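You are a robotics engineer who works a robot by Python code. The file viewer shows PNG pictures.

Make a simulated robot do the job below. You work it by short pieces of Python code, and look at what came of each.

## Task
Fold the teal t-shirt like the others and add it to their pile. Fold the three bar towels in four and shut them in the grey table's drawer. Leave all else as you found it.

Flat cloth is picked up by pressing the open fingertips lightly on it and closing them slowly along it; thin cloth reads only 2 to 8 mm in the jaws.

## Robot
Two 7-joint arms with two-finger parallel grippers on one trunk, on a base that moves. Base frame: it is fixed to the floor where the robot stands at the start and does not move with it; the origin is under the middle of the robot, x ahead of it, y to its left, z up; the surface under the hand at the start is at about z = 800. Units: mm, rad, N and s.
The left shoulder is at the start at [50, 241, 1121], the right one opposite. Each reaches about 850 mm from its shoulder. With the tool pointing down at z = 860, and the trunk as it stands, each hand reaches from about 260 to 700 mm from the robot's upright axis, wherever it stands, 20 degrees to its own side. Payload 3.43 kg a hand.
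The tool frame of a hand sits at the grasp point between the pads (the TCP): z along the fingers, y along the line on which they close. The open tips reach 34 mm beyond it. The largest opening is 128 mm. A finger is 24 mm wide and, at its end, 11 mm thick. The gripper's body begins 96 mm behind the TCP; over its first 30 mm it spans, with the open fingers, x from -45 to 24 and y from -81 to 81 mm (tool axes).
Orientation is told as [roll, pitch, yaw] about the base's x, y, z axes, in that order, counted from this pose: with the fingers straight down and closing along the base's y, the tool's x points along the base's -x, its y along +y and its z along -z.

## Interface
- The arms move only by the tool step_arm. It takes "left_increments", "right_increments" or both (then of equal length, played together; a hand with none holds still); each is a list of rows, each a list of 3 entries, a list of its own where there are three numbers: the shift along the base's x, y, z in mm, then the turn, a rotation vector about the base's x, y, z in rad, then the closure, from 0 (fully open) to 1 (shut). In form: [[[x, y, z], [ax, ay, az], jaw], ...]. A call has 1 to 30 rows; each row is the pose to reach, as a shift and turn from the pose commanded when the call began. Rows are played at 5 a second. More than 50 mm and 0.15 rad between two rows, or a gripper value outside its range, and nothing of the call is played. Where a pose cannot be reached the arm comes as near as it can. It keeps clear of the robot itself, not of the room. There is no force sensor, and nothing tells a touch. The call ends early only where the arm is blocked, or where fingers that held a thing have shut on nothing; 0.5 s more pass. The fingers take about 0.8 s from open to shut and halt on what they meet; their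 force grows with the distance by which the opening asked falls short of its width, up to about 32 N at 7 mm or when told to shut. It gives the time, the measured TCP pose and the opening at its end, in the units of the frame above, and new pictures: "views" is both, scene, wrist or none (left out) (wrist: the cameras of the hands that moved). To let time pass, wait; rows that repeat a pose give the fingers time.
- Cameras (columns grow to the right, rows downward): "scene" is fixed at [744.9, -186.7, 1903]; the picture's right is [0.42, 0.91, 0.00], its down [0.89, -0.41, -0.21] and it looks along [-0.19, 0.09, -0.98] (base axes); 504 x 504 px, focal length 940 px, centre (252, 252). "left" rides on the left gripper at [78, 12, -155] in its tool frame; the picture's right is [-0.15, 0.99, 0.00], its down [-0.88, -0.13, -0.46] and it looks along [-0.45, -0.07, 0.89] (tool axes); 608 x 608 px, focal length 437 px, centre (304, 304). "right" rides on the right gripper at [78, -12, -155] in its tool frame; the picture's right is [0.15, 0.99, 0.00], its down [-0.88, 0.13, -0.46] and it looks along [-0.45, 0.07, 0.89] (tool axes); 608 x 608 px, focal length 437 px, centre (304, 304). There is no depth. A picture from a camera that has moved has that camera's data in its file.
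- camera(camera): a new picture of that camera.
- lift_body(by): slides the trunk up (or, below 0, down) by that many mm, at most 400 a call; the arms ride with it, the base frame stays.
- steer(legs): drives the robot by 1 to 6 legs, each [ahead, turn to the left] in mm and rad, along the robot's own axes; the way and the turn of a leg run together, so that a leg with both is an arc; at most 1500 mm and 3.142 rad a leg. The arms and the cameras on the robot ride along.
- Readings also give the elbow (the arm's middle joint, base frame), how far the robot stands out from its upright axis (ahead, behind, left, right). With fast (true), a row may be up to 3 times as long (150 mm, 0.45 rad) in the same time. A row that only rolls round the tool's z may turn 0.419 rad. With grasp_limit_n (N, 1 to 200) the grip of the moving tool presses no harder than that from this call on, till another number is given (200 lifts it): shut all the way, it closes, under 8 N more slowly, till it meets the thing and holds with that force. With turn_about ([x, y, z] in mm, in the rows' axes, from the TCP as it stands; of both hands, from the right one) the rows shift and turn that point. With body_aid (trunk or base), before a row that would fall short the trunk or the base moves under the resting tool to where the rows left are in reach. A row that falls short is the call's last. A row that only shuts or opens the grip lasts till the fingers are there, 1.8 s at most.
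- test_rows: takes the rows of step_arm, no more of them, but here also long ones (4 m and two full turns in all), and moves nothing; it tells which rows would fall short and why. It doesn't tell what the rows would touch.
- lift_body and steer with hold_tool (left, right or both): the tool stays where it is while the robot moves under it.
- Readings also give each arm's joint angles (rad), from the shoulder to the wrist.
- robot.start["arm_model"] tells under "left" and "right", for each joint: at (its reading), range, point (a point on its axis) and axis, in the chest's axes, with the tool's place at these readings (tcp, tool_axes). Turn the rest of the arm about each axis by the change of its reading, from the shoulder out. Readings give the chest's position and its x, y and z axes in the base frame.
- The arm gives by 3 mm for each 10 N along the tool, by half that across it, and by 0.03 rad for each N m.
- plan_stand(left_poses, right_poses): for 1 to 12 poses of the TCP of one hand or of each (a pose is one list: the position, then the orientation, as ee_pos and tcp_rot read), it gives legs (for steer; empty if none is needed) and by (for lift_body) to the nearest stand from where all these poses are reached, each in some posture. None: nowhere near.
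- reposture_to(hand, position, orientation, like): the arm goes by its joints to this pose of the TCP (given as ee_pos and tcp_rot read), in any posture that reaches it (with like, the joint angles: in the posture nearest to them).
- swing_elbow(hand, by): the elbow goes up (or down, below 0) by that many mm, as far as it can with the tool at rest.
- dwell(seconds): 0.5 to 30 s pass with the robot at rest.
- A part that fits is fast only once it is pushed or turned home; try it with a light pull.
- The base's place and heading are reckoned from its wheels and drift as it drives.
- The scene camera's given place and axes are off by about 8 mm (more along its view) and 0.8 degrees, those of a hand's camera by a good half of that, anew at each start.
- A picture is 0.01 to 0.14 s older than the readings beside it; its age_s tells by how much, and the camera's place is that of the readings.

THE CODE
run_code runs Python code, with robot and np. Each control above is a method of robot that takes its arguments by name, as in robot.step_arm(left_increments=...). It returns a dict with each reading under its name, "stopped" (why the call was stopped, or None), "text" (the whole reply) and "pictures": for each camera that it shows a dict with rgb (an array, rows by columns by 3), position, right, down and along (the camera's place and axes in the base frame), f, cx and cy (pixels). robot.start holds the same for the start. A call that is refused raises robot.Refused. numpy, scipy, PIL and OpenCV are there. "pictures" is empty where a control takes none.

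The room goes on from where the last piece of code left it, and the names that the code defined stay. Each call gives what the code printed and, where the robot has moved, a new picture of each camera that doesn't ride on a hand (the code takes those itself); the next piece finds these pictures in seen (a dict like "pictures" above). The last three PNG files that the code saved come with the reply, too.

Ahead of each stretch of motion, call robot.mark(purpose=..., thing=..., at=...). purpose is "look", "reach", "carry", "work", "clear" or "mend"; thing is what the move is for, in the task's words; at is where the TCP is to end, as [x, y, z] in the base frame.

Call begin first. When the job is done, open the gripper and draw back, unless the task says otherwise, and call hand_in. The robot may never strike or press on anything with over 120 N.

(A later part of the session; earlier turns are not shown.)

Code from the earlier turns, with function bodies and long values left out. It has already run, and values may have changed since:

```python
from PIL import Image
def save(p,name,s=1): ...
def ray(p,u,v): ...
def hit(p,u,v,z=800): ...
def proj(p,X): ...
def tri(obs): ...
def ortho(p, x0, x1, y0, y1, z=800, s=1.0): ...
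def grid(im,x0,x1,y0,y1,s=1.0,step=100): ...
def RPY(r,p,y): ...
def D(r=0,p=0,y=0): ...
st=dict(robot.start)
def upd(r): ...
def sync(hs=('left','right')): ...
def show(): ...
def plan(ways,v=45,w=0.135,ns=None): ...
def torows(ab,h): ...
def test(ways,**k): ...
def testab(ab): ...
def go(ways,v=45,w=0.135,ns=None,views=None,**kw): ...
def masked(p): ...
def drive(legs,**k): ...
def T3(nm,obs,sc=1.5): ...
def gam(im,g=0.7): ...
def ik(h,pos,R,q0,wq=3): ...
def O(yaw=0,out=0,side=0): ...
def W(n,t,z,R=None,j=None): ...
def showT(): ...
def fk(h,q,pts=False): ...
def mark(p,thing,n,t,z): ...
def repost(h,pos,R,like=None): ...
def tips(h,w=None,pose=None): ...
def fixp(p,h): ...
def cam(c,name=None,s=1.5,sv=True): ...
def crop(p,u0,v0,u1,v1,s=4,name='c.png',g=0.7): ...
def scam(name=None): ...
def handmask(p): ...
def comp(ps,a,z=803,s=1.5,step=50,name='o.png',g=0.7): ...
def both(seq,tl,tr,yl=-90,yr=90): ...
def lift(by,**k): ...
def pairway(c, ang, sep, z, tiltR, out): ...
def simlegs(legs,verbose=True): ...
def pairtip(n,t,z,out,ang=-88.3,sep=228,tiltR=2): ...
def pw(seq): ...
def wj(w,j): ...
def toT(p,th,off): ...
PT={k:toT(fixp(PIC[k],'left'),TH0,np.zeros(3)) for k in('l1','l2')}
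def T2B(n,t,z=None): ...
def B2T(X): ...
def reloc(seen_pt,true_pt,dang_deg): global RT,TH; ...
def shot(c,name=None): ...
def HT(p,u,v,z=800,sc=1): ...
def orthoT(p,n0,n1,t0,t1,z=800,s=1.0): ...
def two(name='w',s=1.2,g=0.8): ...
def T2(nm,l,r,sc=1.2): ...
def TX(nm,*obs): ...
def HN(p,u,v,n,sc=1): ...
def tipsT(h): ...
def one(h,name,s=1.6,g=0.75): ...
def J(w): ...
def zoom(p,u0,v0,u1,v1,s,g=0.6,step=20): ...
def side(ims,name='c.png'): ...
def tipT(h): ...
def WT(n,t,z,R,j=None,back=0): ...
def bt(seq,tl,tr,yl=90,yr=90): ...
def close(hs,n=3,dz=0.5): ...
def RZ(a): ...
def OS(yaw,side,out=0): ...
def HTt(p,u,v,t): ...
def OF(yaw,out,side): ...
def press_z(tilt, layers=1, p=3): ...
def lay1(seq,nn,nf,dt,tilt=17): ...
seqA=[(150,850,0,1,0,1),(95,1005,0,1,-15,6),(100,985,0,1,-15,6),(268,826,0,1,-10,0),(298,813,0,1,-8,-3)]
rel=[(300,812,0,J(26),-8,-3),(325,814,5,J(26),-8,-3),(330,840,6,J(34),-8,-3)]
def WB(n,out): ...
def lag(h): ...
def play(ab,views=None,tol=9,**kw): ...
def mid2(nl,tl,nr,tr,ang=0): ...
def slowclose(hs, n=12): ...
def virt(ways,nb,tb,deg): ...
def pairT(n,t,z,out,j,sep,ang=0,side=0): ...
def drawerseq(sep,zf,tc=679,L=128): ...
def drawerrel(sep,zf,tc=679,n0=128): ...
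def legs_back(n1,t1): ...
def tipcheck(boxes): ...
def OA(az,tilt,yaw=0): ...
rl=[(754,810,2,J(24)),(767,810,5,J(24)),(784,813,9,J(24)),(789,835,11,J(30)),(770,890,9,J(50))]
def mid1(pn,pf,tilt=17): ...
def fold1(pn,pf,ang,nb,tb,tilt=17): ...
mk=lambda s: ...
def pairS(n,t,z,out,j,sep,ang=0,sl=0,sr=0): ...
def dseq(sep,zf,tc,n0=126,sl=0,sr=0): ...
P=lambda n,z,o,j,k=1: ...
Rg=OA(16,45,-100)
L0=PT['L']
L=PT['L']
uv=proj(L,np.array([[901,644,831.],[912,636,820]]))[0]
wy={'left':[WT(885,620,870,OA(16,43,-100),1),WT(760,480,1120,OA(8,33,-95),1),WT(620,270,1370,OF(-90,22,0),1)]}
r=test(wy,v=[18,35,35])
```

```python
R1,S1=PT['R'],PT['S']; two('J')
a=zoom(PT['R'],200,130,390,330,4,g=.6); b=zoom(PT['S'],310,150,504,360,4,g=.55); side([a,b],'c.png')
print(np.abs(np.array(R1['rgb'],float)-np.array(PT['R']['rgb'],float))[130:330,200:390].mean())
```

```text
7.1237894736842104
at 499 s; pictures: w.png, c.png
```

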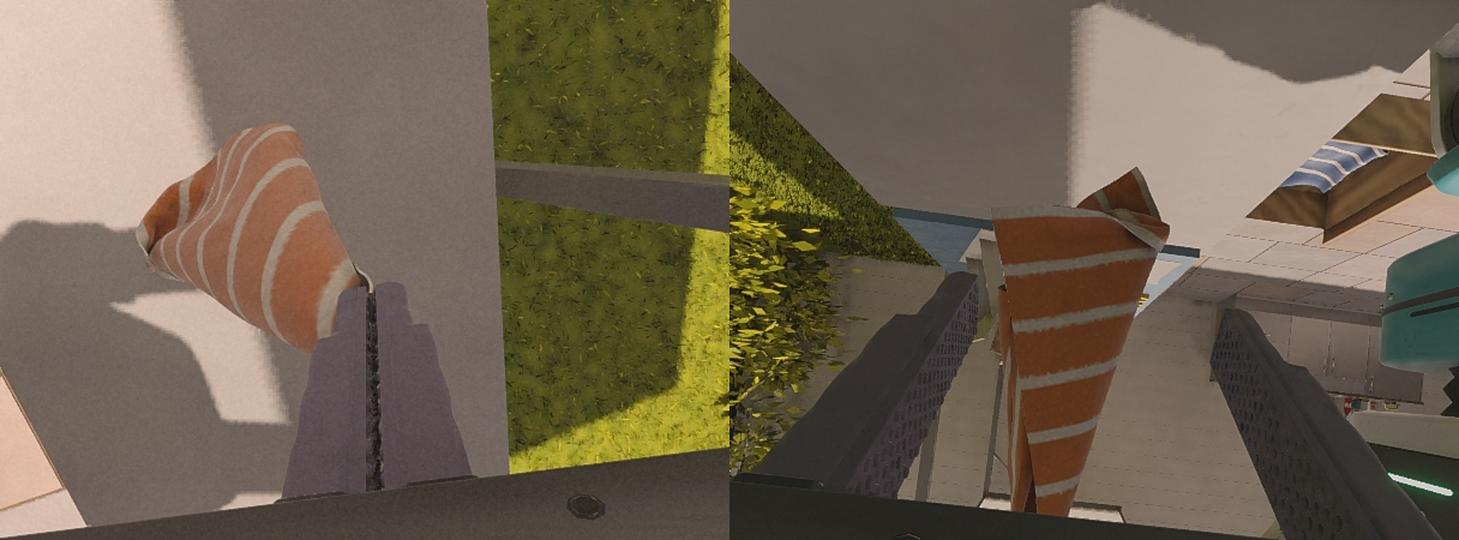

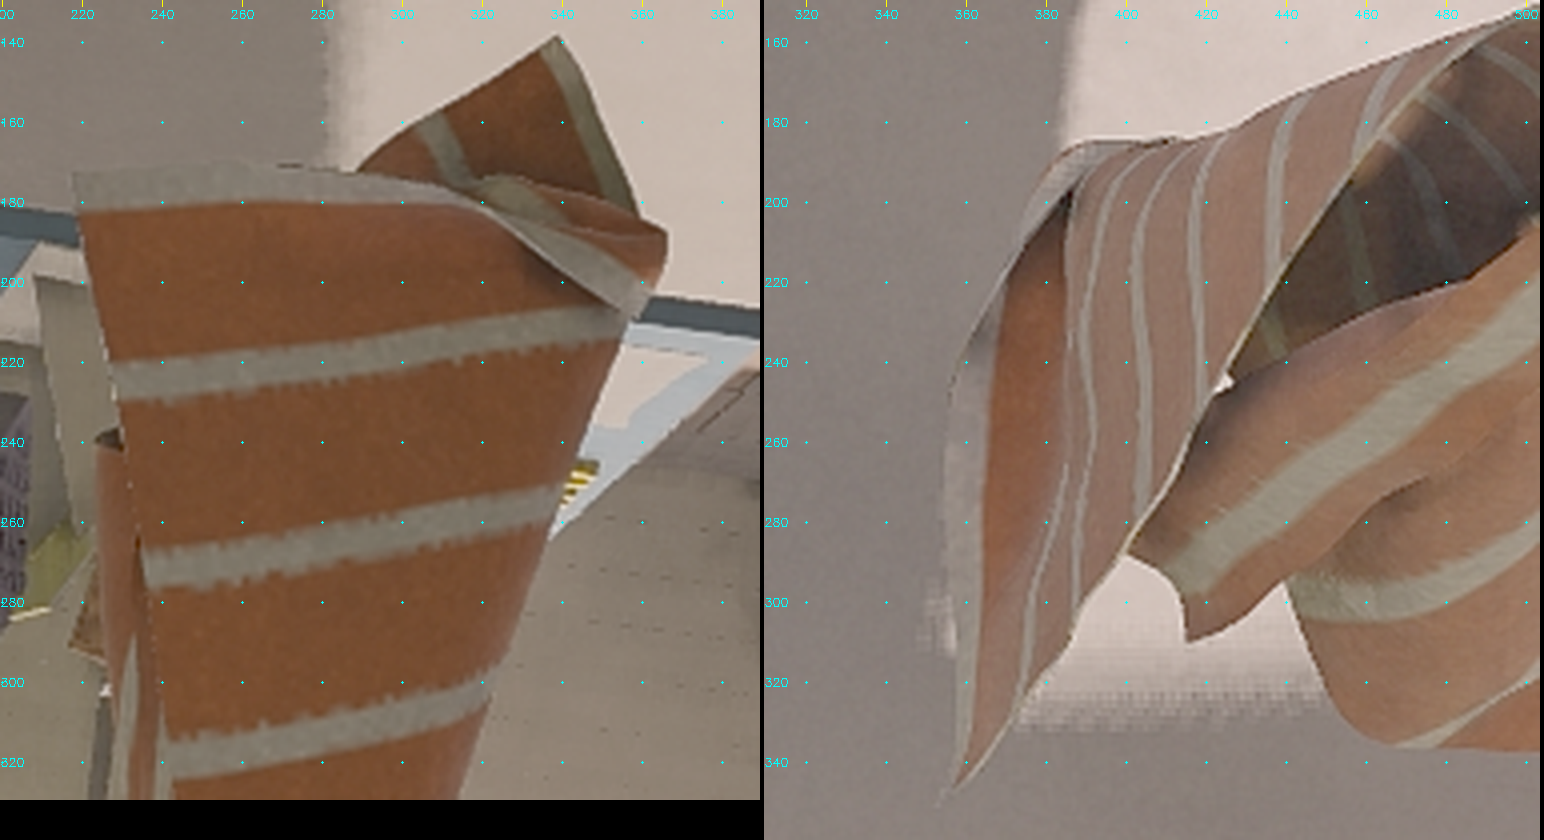

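```python
Rh=RZ(-62)*OF(-90,22,0)
wy={'left':[WT(620,280,1370,Rh,1)]}
r=test(wy,w=0.09); print(r['text'][:200])
if 'every row' in r['text']:
    mark('work','orange bar towel',614,291,1401)
    go(wy,w=0.09); upd(robot.dwell(seconds=4.0)); showT(); two('J')
    a=zoom(PT['R'],200,130,390,330,4,g=.6); b=zoom(PT['S'],280,150,504,400,3.2,g=.55); side([a,b],'c.png')
```

```text
13 rows: every row is in reach
every row is in reach
left [ 614.6  291.1 1401.8] err [ 0.5 -0.3  0.3] roterr 0.2 w 1.9 q [ 2.32  0.32 -1.47  0.93  2.14 -1.86 -1.82] elb [ 395.  519. 1429.]
right [ 600.   -89.9 1147. ] err [-0.1 -0.4  0. ] roterr 0.4 w 91.3 q [ 1.33  1.28 -1.12  1.48  2.5  -1.5  -1.28] elb [ 308. -336. 1205.]
t 507.9 base [142. 192.] 1.8 chest z 1222.2 stopped None
at 508 s; pictures: scene, w.png, c.png
```

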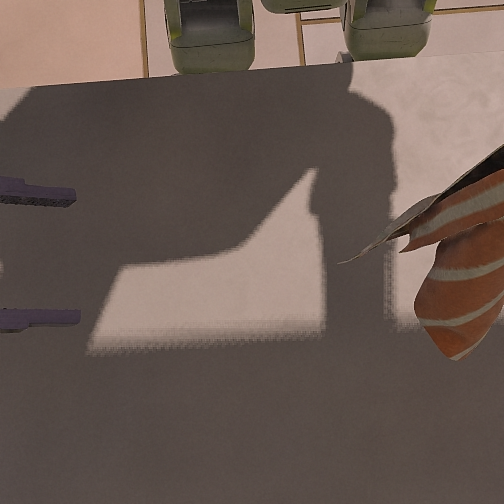

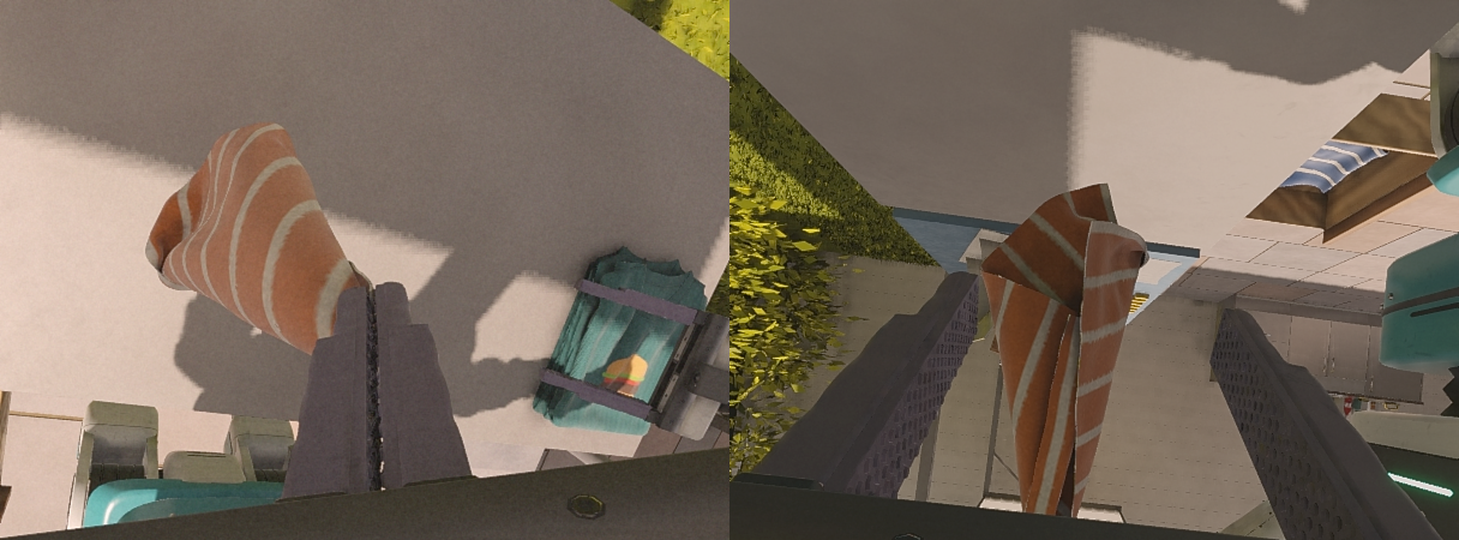

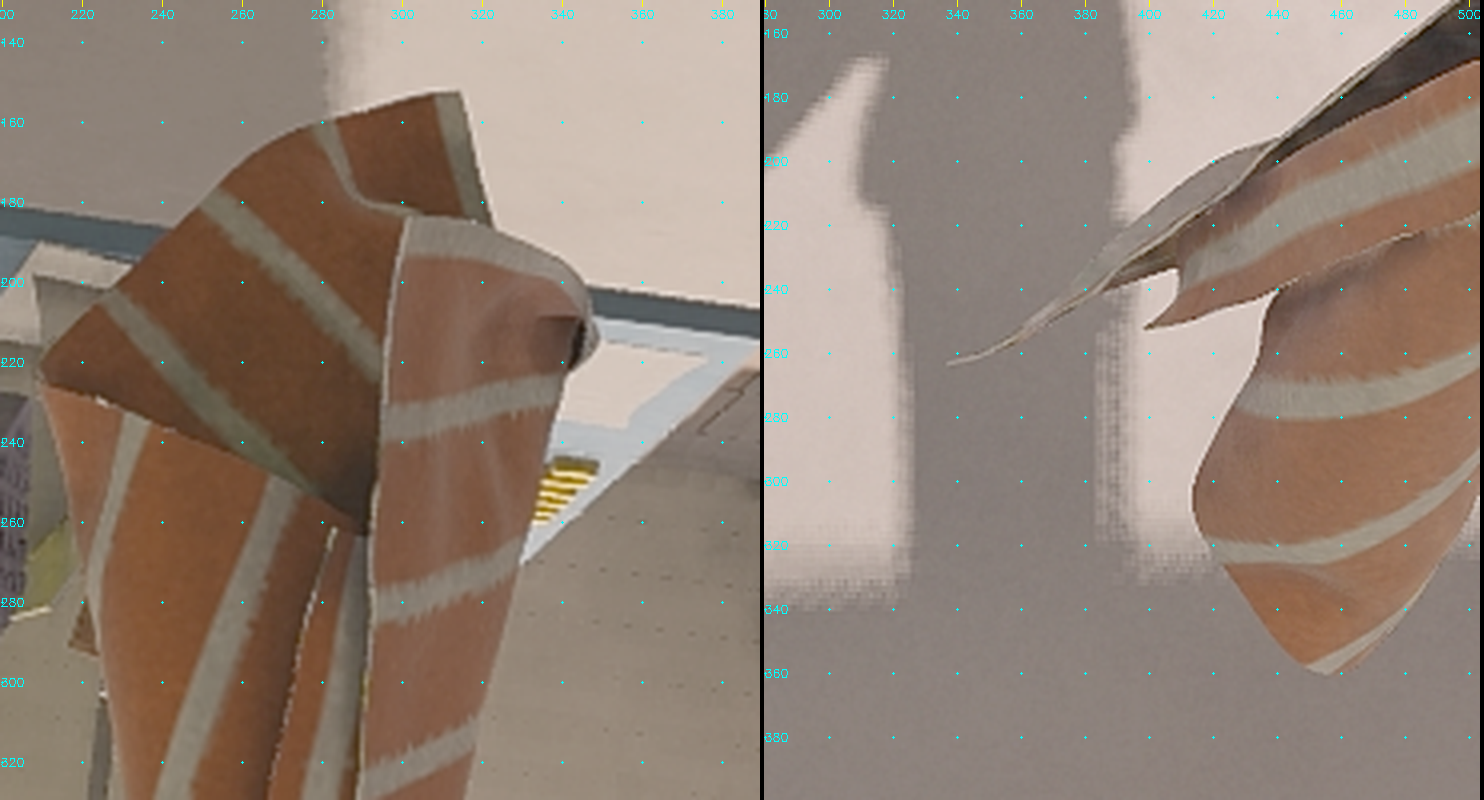

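```python
D=TX('corner',('R',302,183.5),('S',337,263.5))
E=TX('short corner',('R',283,262),('S',399,252))
S=PT['S']; print([HT(S,u,v,D[2]) for u,v in[(337,263.5),(355,257),(380,238),(410,208)]])
R1,S1=PT['R'],PT['S']; two('J')
print(np.abs(np.array(R1['rgb'],float)-np.array(PT['R']['rgb'],float))[130:330,200:390].mean())
a=zoom(PT['R'],260,160,360,280,6,g=.6,step=10); b=zoom(PT['S'],320,190,440,290,6,g=.55,step=10); side([a,b],'c.png')
```

```text
corner [ 601.  170. 1015.] [array([0.7, 0.2]), array([0. , 0.8])]
short corner [ 610.  218. 1090.] [array([0.5, 0.2]), array([0.1, 0.7])]
[array([ 600.1,  170.1, 1015.4]), array([ 595.3,  188.1, 1015.4]), array([ 578.7,  214.3, 1015.4]), array([ 551.4,  247. , 1015.4])]
8.20848245614035
at 508 s; pictures: w.png, c.png
```

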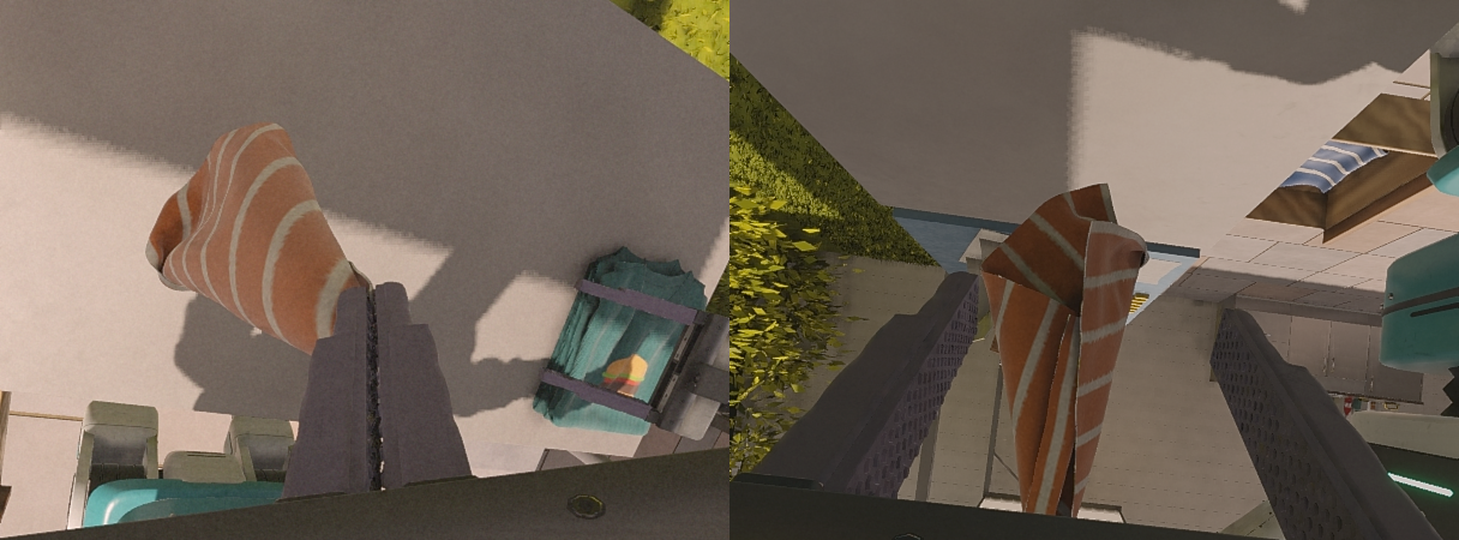

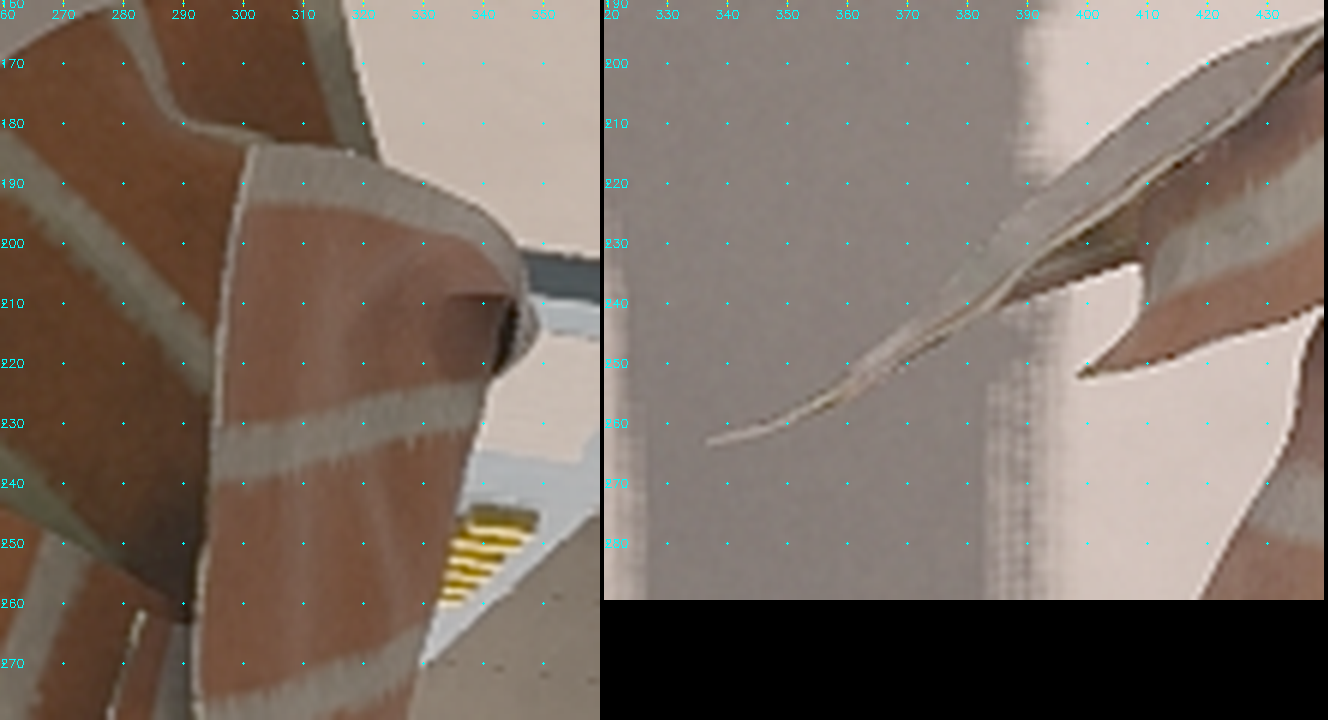

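```python
Rr=RZ(12)*OS(90,68); tg=np.array([596.,192.,1019.])
wy={'right':[WT(*tg,Rr,J(54),70),WT(*tg,Rr,J(46))]}
r=test(wy,v=[40,18]); print(r['text'][:200])
if 'every row' in r['text']:
    mark('reach','orange bar towel',602,161,1032)
    go(wy,v=[40,18]); showT(); two('J')
```

```text
10 rows: every row is in reach
every row is in reach
left [ 614.7  291.3 1401.8] err [ 0.7 -0.1  0.3] roterr 0.2 w 1.9 q [ 2.32  0.32 -1.47  0.93  2.14 -1.86 -1.82] elb [ 395.  519. 1429.]
right [ 602.6  161.3 1030.8] err [ 0.1  0.1 -0.9] roterr 0.1 w 46.4 q [ 1.12  0.77 -1.24  1.54  2.39 -1.07 -1.35] elb [ 415. -243. 1126.]
t 510.4 base [142. 192.] 1.8 chest z 1222.2 stopped None
at 511 s; pictures: scene, w.png
```

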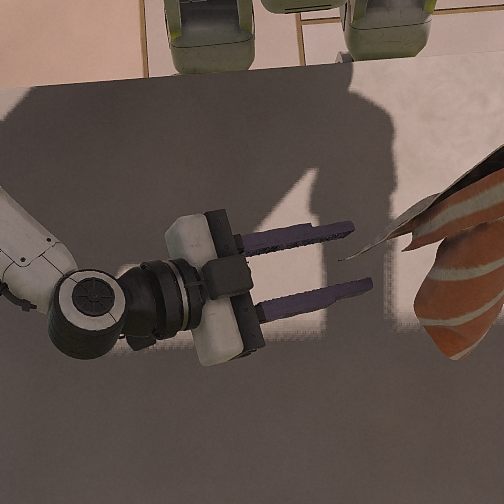

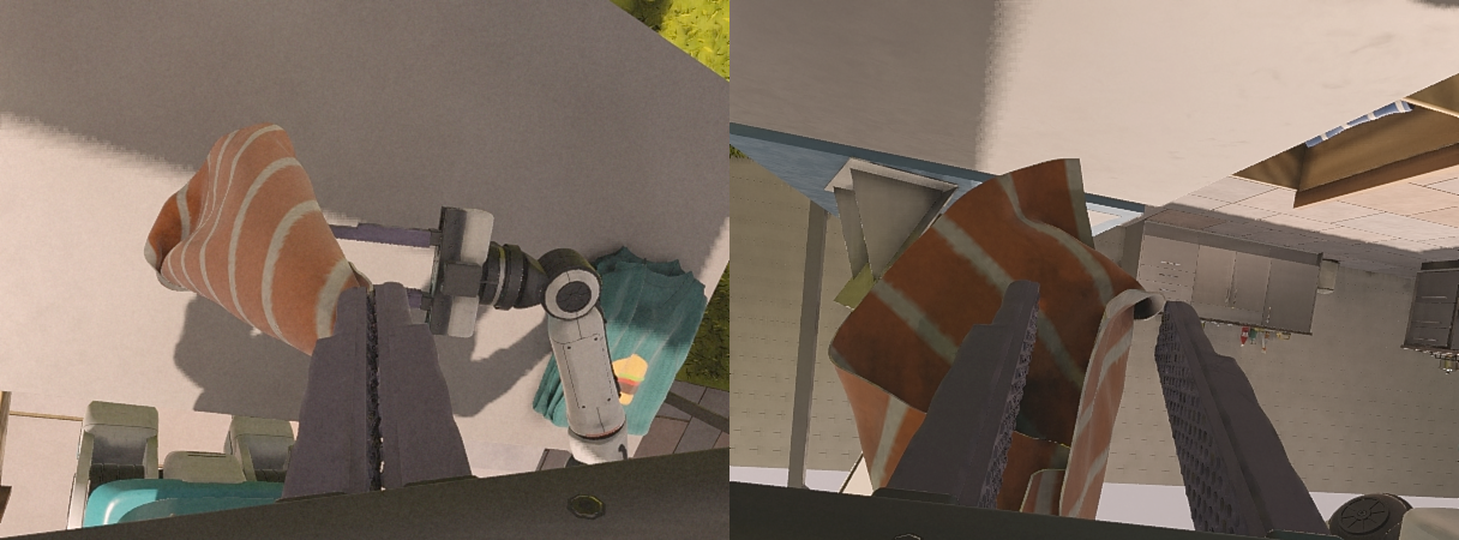

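```python
close(['right']); print(st['right_grip_width'])
wy={'left':[WT(585,330,1355,RZ(-30)*OF(-90,17,0),1),WT(505,360,1240,O(-90,6),1),WT(460,364,1120,O(-90),1)],
    'right':[WT(575,50,1130,RZ(6)*OS(90,40),1),WT(505,-15,1190,OS(90,10),1),WT(460,-24,1120,O(90),1)]}
r=test(wy,v=32,w=0.11); print(r['text'][:200])
if 'every row' in r['text'] and st['right_grip_width']>1.2:
    mark('work','orange bar towel',460,170,1154)
    go(wy,v=[32,30,26],w=0.11); upd(robot.dwell(seconds=1.0)); showT(); two('J')
```

```text
1.9
16 rows: every row is in reach
every row is in reach
left [ 460.3  363.9 1154.2] err [ 0.3 -0.2  0.2] roterr 0.3 w 1.9 q [ 2.33  0.78 -1.81  2.11  2.18 -1.57 -0.33] elb [ 347.  643. 1379.]
right [ 460.   -24.8 1154.1] err [-0.2 -0.8  0.1] roterr 0.5 w 1.9 q [ 1.93  1.   -1.34  2.18  2.06 -1.87 -0.26] elb [ 369. -295. 1291.]
t 516.8 base [142. 192.] 1.8 chest z 1221.7 stopped None
at 517 s; pictures: scene, w.png
```

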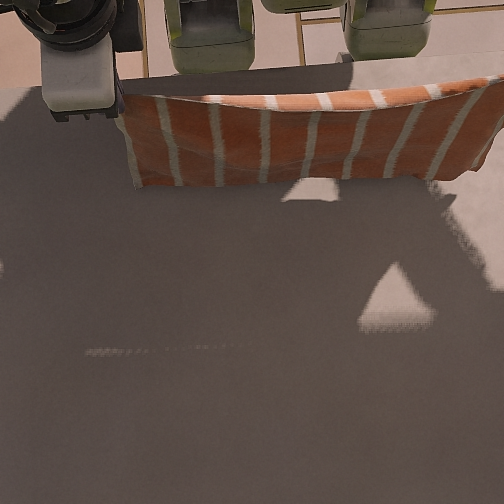

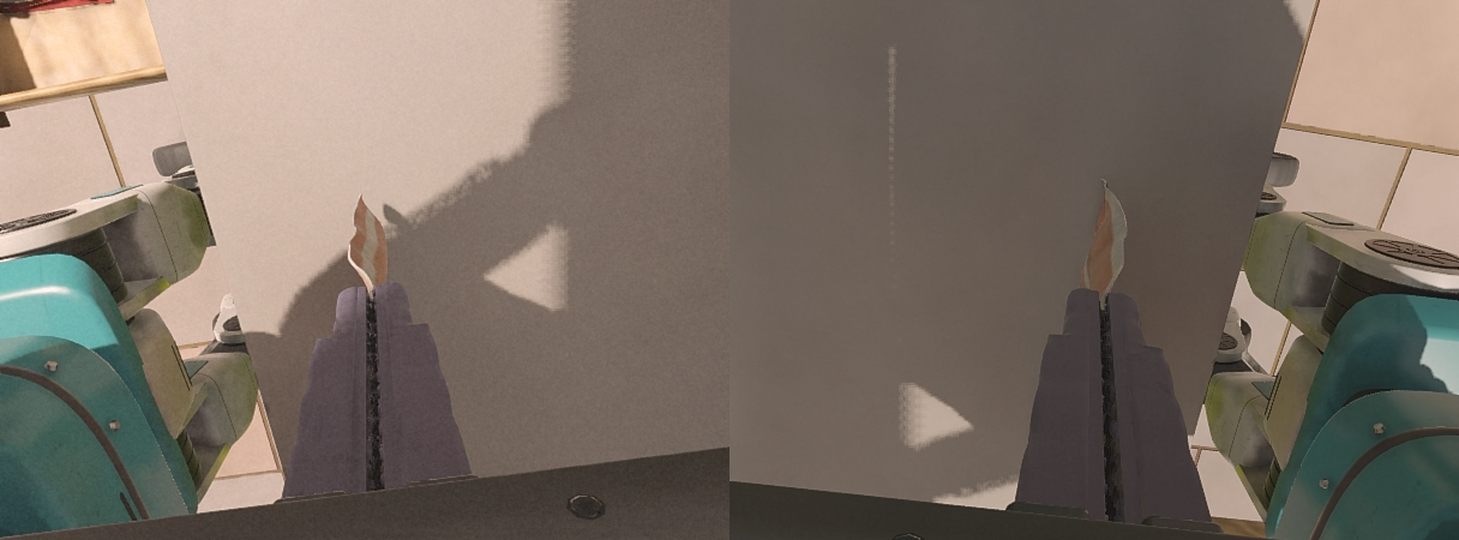

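```python
print(rl)
tl,tr=366,-25
sq=[(440,1098,0,1),(450,1080,0,1),(500,1066,0,1),(725,826,0,1),(760,811,1,1)]
rlo=[(n+8,z,o,j) for n,z,o,j in rl]
r=test(bt(sq+rlo,tl,tr,-90,90),v=60); print(r['text'][:300])
```

```text
[(754, 810, 2, 0.8125), (767, 810, 5, 0.8125), (784, 813, 9, 0.8125), (789, 835, 11, 0.765625), (770, 890, 9, 0.609375)]
15 rows: every row is in reach
every row is in reach
at 519 s; pictures: scene
```

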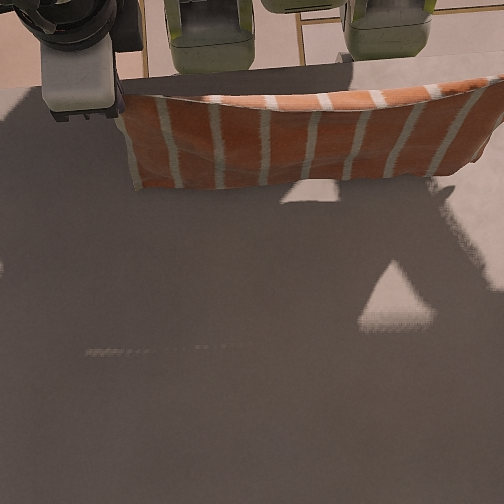

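```python
sq=[(461,1082,0,1),(505,1068,0,1),(727,827,0,1),(761,811,1,1)]
mark('work','orange bar towel',761,170,845)
go(bt(sq,tl,tr,-90,90),v=[18,15,24,12]); showT(); two('J')
```

```text
left [760.9 365.7 845. ] err [ 0.4 -0.5  0. ] roterr 0.1 w 1.9 q [ 1.43  0.1  -1.96  0.54  1.85 -1.23 -1.18] elb [ 485.  456. 1172.]
right [760.5 -25.  844.6] err [ 0.1 -0.  -0.4] roterr 0.3 w 1.9 q [ 1.34  0.36 -1.63  0.77  1.51 -1.31 -1.12] elb [ 485. -131. 1155.]
t 524.4 base [142. 192.] 1.8 chest z 1223.2 stopped None
at 524 s; pictures: scene, w.png
```

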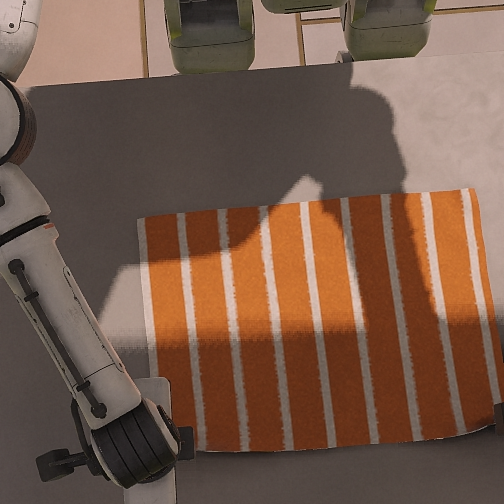

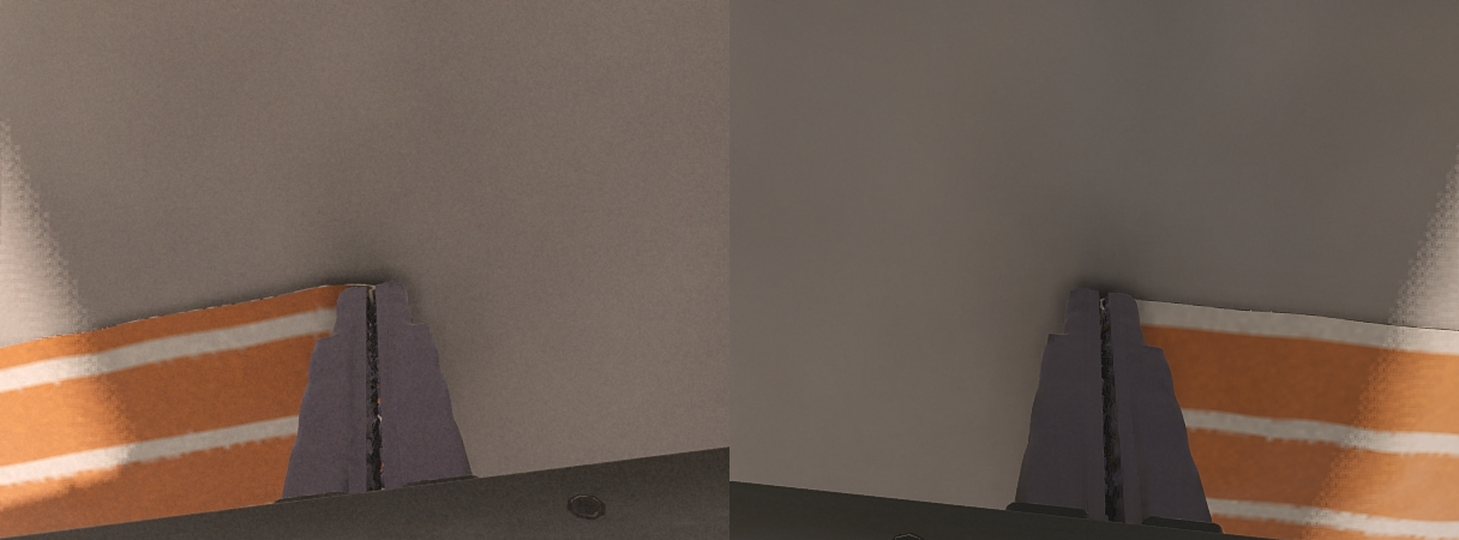

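```python
comp([PT['S']],(440,840,-80,420),z=802,s=2,g=.7)
S=PT['S']; print([HT(S,u,v,802) for u,v in[(137.5,219),(474,187.5),(305,202),(332,446)]])
print(seqA,rel)
```

```text
[array([483. , -40.5, 802. ]), array([479.3, 369.5, 802. ]), array([479.5, 163. , 802. ]), array([770.4, 165.1, 802. ])]
[(150, 850, 0, 1, 0, 1), (95, 1005, 0, 1, -15, 6), (100, 985, 0, 1, -15, 6), (268, 826, 0, 1, -10, 0), (298, 813, 0, 1, -8, -3)] [(300, 812, 0, 0.796875, -8, -3), (325, 814, 5, 0.796875, -8, -3), (330, 840, 6, 0.734375, -8, -3)]
at 524 s; pictures: o.png
```

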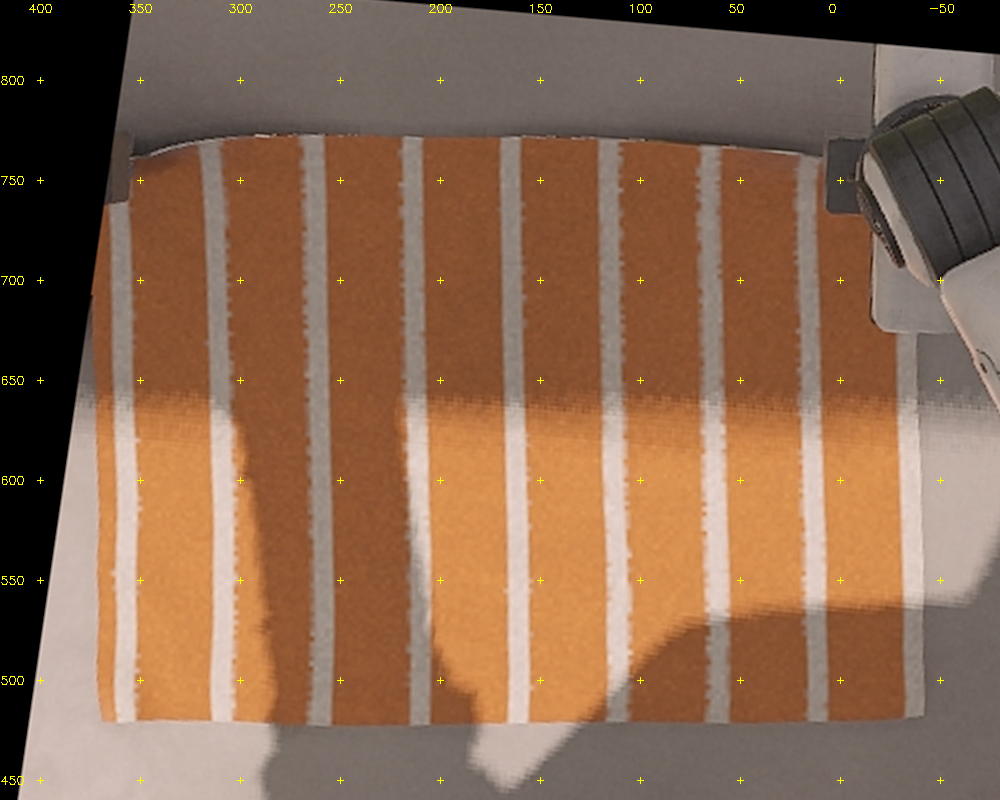

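```python
pn,pf=(494.,165.),(756.,169.)
m1,ang=mid1(pn,pf); print(ang)
rlo=[(n+9,z,o,j) for n,z,o,j in rl[:4]]
wy=bt(rlo,tl,tr,-90,90)
wy['left']+=[WT(775,300,885,OF(-125,13,0),J(44)),m1['left'][0]]
wy['right']+=[WT(680,10,890,OF(55,4,0),J(44)),m1['right'][0]]
r=test(wy,v=[10,9,9,14,40,40],ns=[2,0,0,0,0,0]); print(r['text'][:300])
if 'every row' in r['text']:
    mark('reach','orange bar towel',756,169,894)
    go(wy,v=[10,9,9,14,40,40],ns=[2,0,0,0,0,0]); showT(); two('J'); comp([PT['S']],(440,840,-80,420),z=802,s=2,g=.7)
```

```text
0.8746767711213187
21 rows: every row is in reach
every row is in reach
left [746.2 168.9 892.4] err [ 0.2 -0.  -0.1] roterr 0.2 w 43.9 q [ 1.57 -0.15 -2.03  0.83  1.62 -1.07 -2.12] elb [ 485.  378. 1212.]
right [494.  164.2 893.8] err [-0.2 -0.8 -0.2] roterr 0.2 w 43.9 q [ 1.35  0.37 -1.65  1.93  1.32 -1.5   1.59] elb [ 485. -134. 1156.]
t 529.1 base [142. 192.] 1.8 chest z 1222.5 stopped None
at 529 s; pictures: scene, w.png, o.png
```

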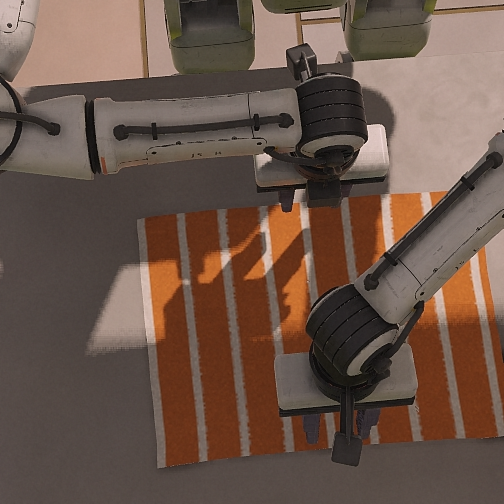

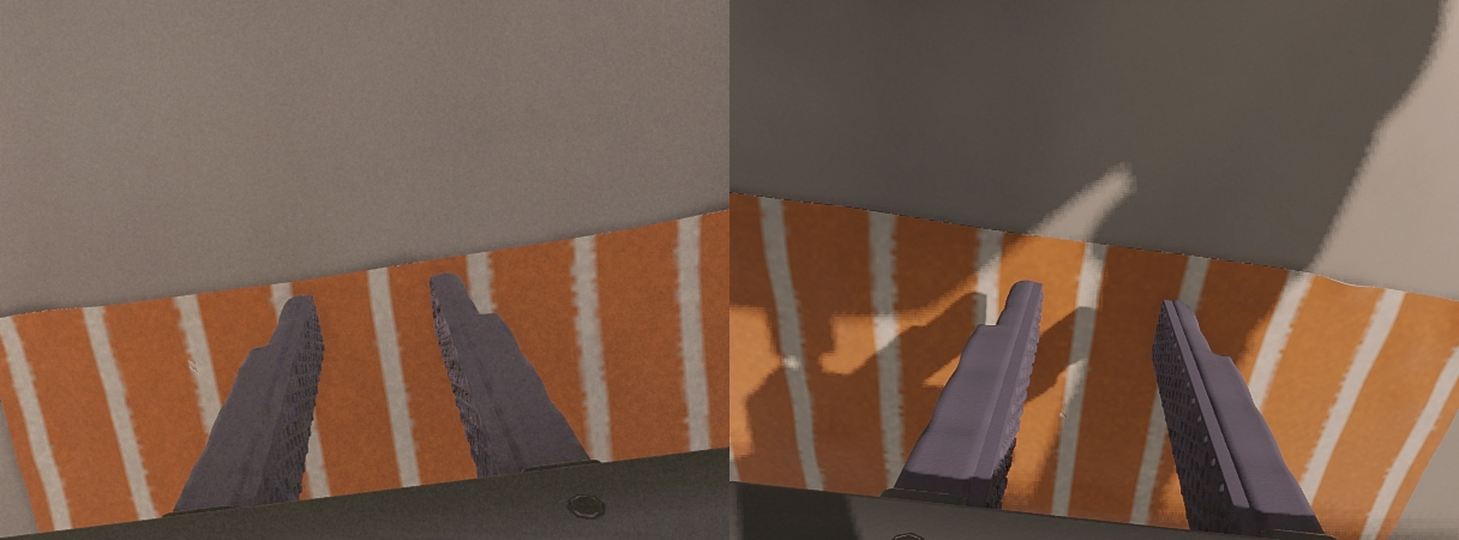

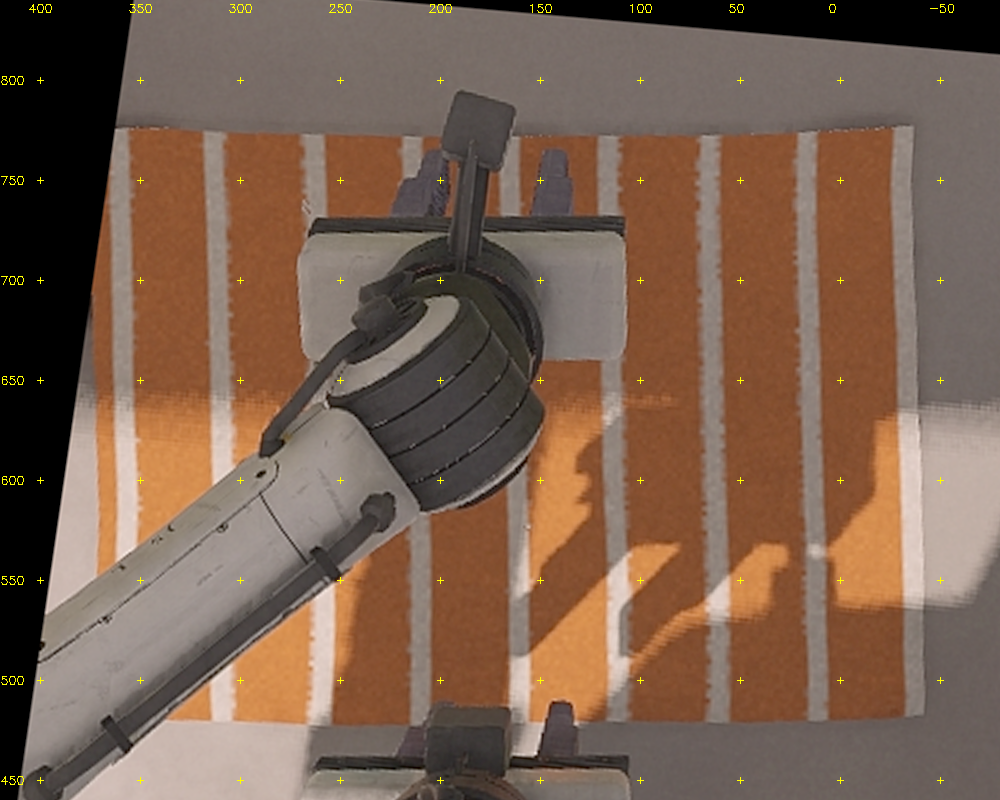

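```python
L,R=PT['L'],PT['R']
f=HT(L,377,269,802,1.2); n_=HT(R,1096-729.6,243,802,1.2); print(f,n_)
assert abs(f[1]-165)<8 and abs(n_[1]-161)<8 and abs(f[0]-772)<8 and abs(n_[0]-479)<8
pn=(n_[0]+15,n_[1]+4); pf=(f[0]-13,f[1]+4)
m1,ang=mid1(pn,pf); print(pn,pf,ang)
mark('reach','orange bar towel',pf[0]-10,pf[1],835)
go({h:m1[h][1:] for h in m1},v=[22,10]); print(lag('left'),lag('right'))
slowclose(['left','right'],10); showT(); two('J')
```

```text
[773.5 167.6 802. ] [480.8 161.2 802. ]
(np.float64(495.8), np.float64(165.2)) (np.float64(760.5), np.float64(171.6)) 1.385045556501423
3.0528989674054476 3.0182434517506156
left [750.9 171.3 837.7] err [ 0.3 -0.2  3. ] roterr 0.4 w 2.3 q [ 1.43 -0.2  -2.05  0.68  1.57 -1.   -2.16] elb [ 477.  363. 1170.]
right [496.  165.5 835.7] err [0.3 0.2 3. ] roterr 0.3 w 2.3 q [ 1.26  0.36 -1.73  1.85  1.21 -1.4   1.55] elb [ 479. -130. 1129.]
t 534.9 base [142. 192.] 1.8 chest z 1222.0 stopped None
at 535 s; pictures: scene, w.png
```

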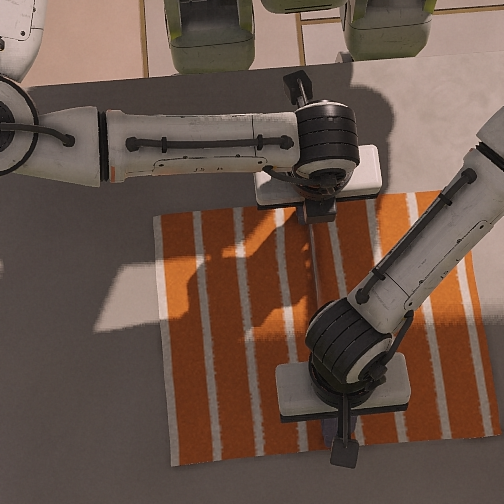

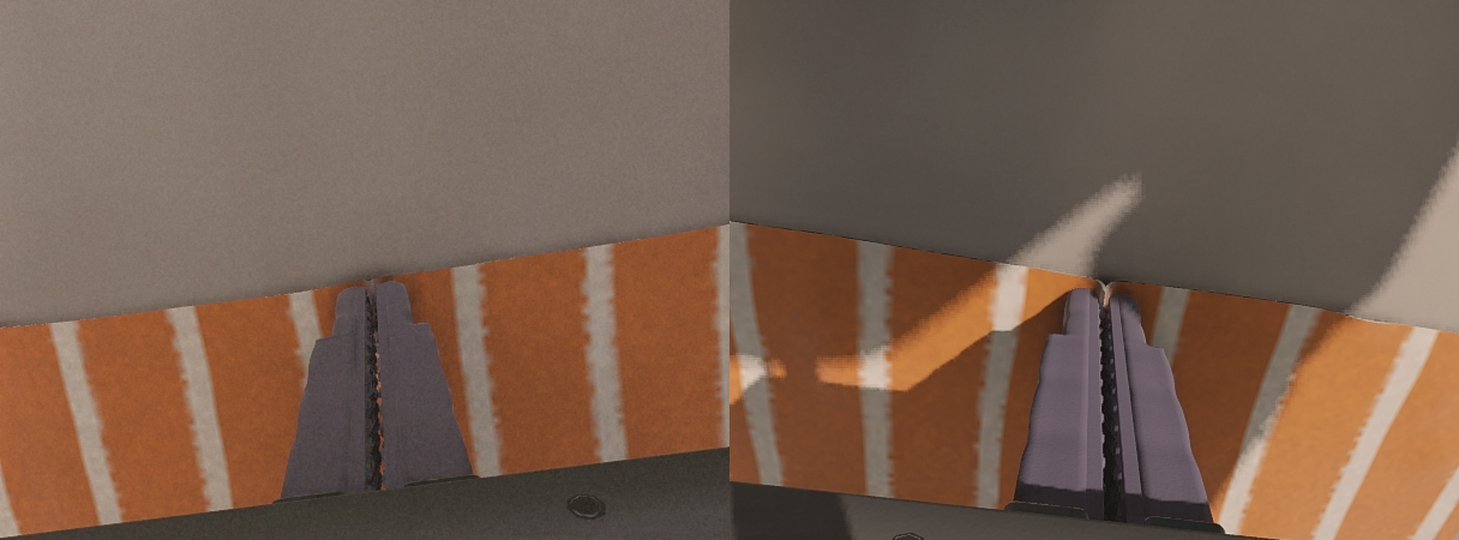

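```python
mk=lambda s: lay1(s,497,764,4)
up=[(160,850,0,1,0,1),(65,1012,0,1,-18,7)]
lay=[(72,992,0,1,-18,6),(92,983,0,1,-17,6),(152,975,0,1,-15,5),(303,830,0,1,-8,0),(343,813,0,1,-3,-3)]
rel3=[(345,812,0,J(24),-3,-3),(365,814,6,J(24),-3,-3),(369,840,7,J(34),-3,-3)]
r=test(mk(up+lay+rel3),v=50); print(r['text'][:300])
if 'every row' in r['text']:
    mark('work','orange bar towel',612,65,1046)
    go(mk(up),v=[14,26]); upd(robot.dwell(seconds=1.0)); showT(); two('J')
```

```text
19 rows: left hand would fall short: row 6, 7 (row 6: the arm would meet the robot's body; short by 24.0 mm and 0.017 rad; another posture of the arm reaches the last pose; with body_aid the robot looks for a place from which the rows are in reach)
left hand would fall short: row 6, 7 (row 6: the arm would meet the robot's body; short by 24.0 mm and 0.017 rad; another posture of the arm reaches the last pose; with body_aid the robot looks for a place from which the rows are in reach)
at 535 s; pictures: scene
```

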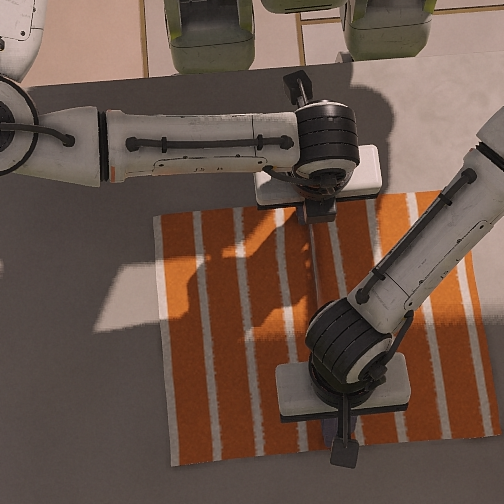

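```python
for t0,dn,dti in[(65,-5,7),(65,0,3),(80,-10,6),(80,0,4),(95,-5,4),(95,-15,6)]:
    up=[(160,850,0,1,0,1),(t0,1012,0,1,dn,dti)]
    lay=[(t0+7,992,0,1,dn,dti-1),(t0+27,983,0,1,dn,dti-1),(t0+85,975,0,1,dn,dti-2),(308,830,0,1,dn/2,0),(346,813,0,1,-2,-3)]
    rel3=[(348,812,0,J(24),-2,-3),(368,814,6,J(24),-2,-3),(372,840,7,J(34),-2,-3)]
    print(t0,dn,dti,end=' : '); r=test(mk(up+lay+rel3),v=50)
```

```text
65 -5 7 : 19 rows: left hand would fall short: row 6, 7 (row 6: the arm would meet the robot's body; short by 44.0 mm and 0.017 rad; another posture of the arm reaches the last pose; with body_aid the robot looks for a place from which the rows are in reach)
65 0 3 : 19 rows: left hand would fall short: row 5, 6, 7, 8 (row 5: the arm would meet the robot's body; short by 42.0 mm and 0.0 rad; another posture of the arm reaches the last pose; with body_aid the robot looks for a place from which the rows are in reach)
80 -10 6 : 19 rows: left hand would fall short: row 6 (row 6: the arm would meet the robot's body; short by 8.0 mm and 0.0 rad; another posture of the arm reaches the last pose; with body_aid the robot looks for a place from which the rows are in reach)
80 0 4 : 19 rows: left hand would fall short: row 5, 6, 7 (row 5: the arm would meet the robot's body; short by 10.0 mm and 0.0 rad; another posture of the arm reaches the last pose; with body_aid the robot looks for a place from which the rows are in reach)
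95 -5 4 : 18 rows: every row is in reach
95 -15 6 : 18 rows: every row is in reach
at 535 s; pictures: scene
```

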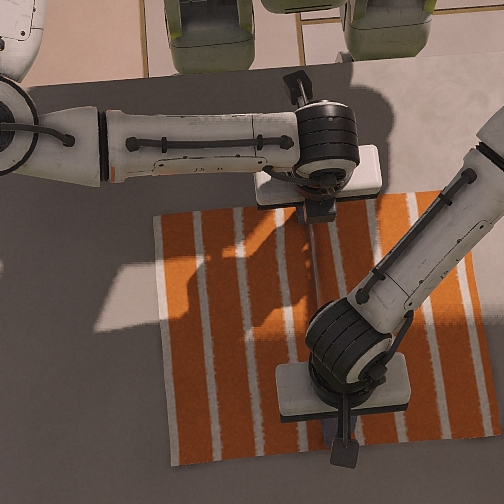

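```python
dn,dti=-12,6
up=[(162,850,0,1,0,1),(93,1012,0,1,dn,dti)]
lay=[(99,992,0,1,dn,dti-1),(118,983,0,1,dn,dti-1),(175,975,0,1,dn,dti-2),(322,830,0,1,-6,0),(360,813,0,1,-3,-3)]
rel3=[(362,812,0,J(24),-3,-3),(382,814,6,J(24),-3,-3),(386,840,7,J(34),-3,-3)]
r=test(mk(up+lay+rel3),v=50)
if 'every row' in r['text']:
    mark('work','orange bar towel',618,93,1046)
    go(mk(up),v=[14,26]); upd(robot.dwell(seconds=1.0)); showT(); two('J')
```

```text
19 rows: every row is in reach
left [ 738.9   96.7 1043.1] err [ 0.1 -0.3 -0.2] roterr 0.0 w 2.3 q [ 1.81 -0.28 -1.9   0.8   1.66 -1.25 -2.07] elb [ 468.  338. 1286.]
right [ 485.1   92.5 1045.7] err [-0.1 -0.5 -0.3] roterr 0.3 w 2.3 q [ 1.6   0.61 -1.4   2.13  1.7  -1.72  1.56] elb [ 463. -204. 1235.]
t 538.6 base [142. 192.] 1.8 chest z 1222.8 stopped None
at 539 s; pictures: scene, w.png
```

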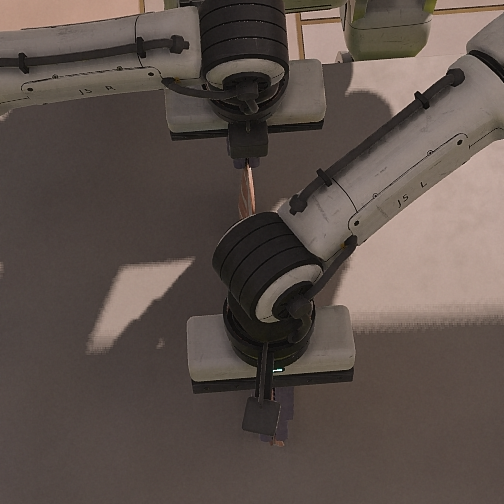

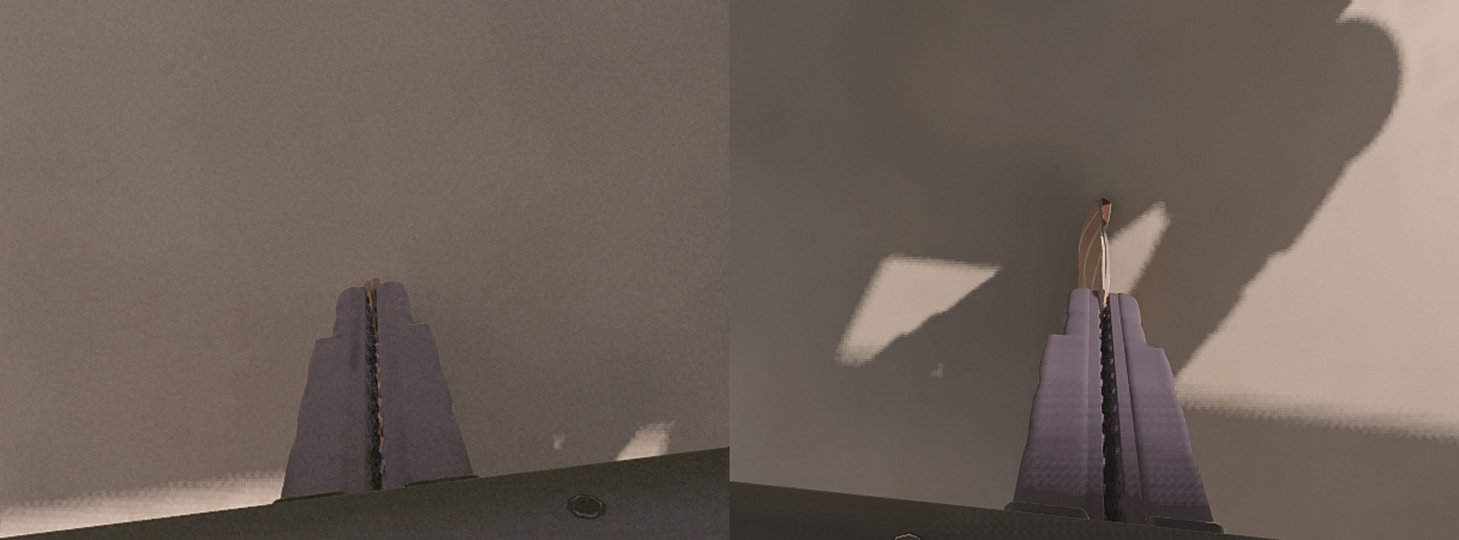

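```python
mark('work','orange bar towel',627,360,847)
go(mk(lay[:3]),v=[12,11,13]); two('J')
a=zoom(PT['R'],240,130,420,270,5,g=.6,step=10); b=zoom(PT['S'],230,150,400,480,2.5,g=.55,step=20); side([a,b],'c.png')
```

```text
at 541 s; pictures: scene, w.png, c.png
```

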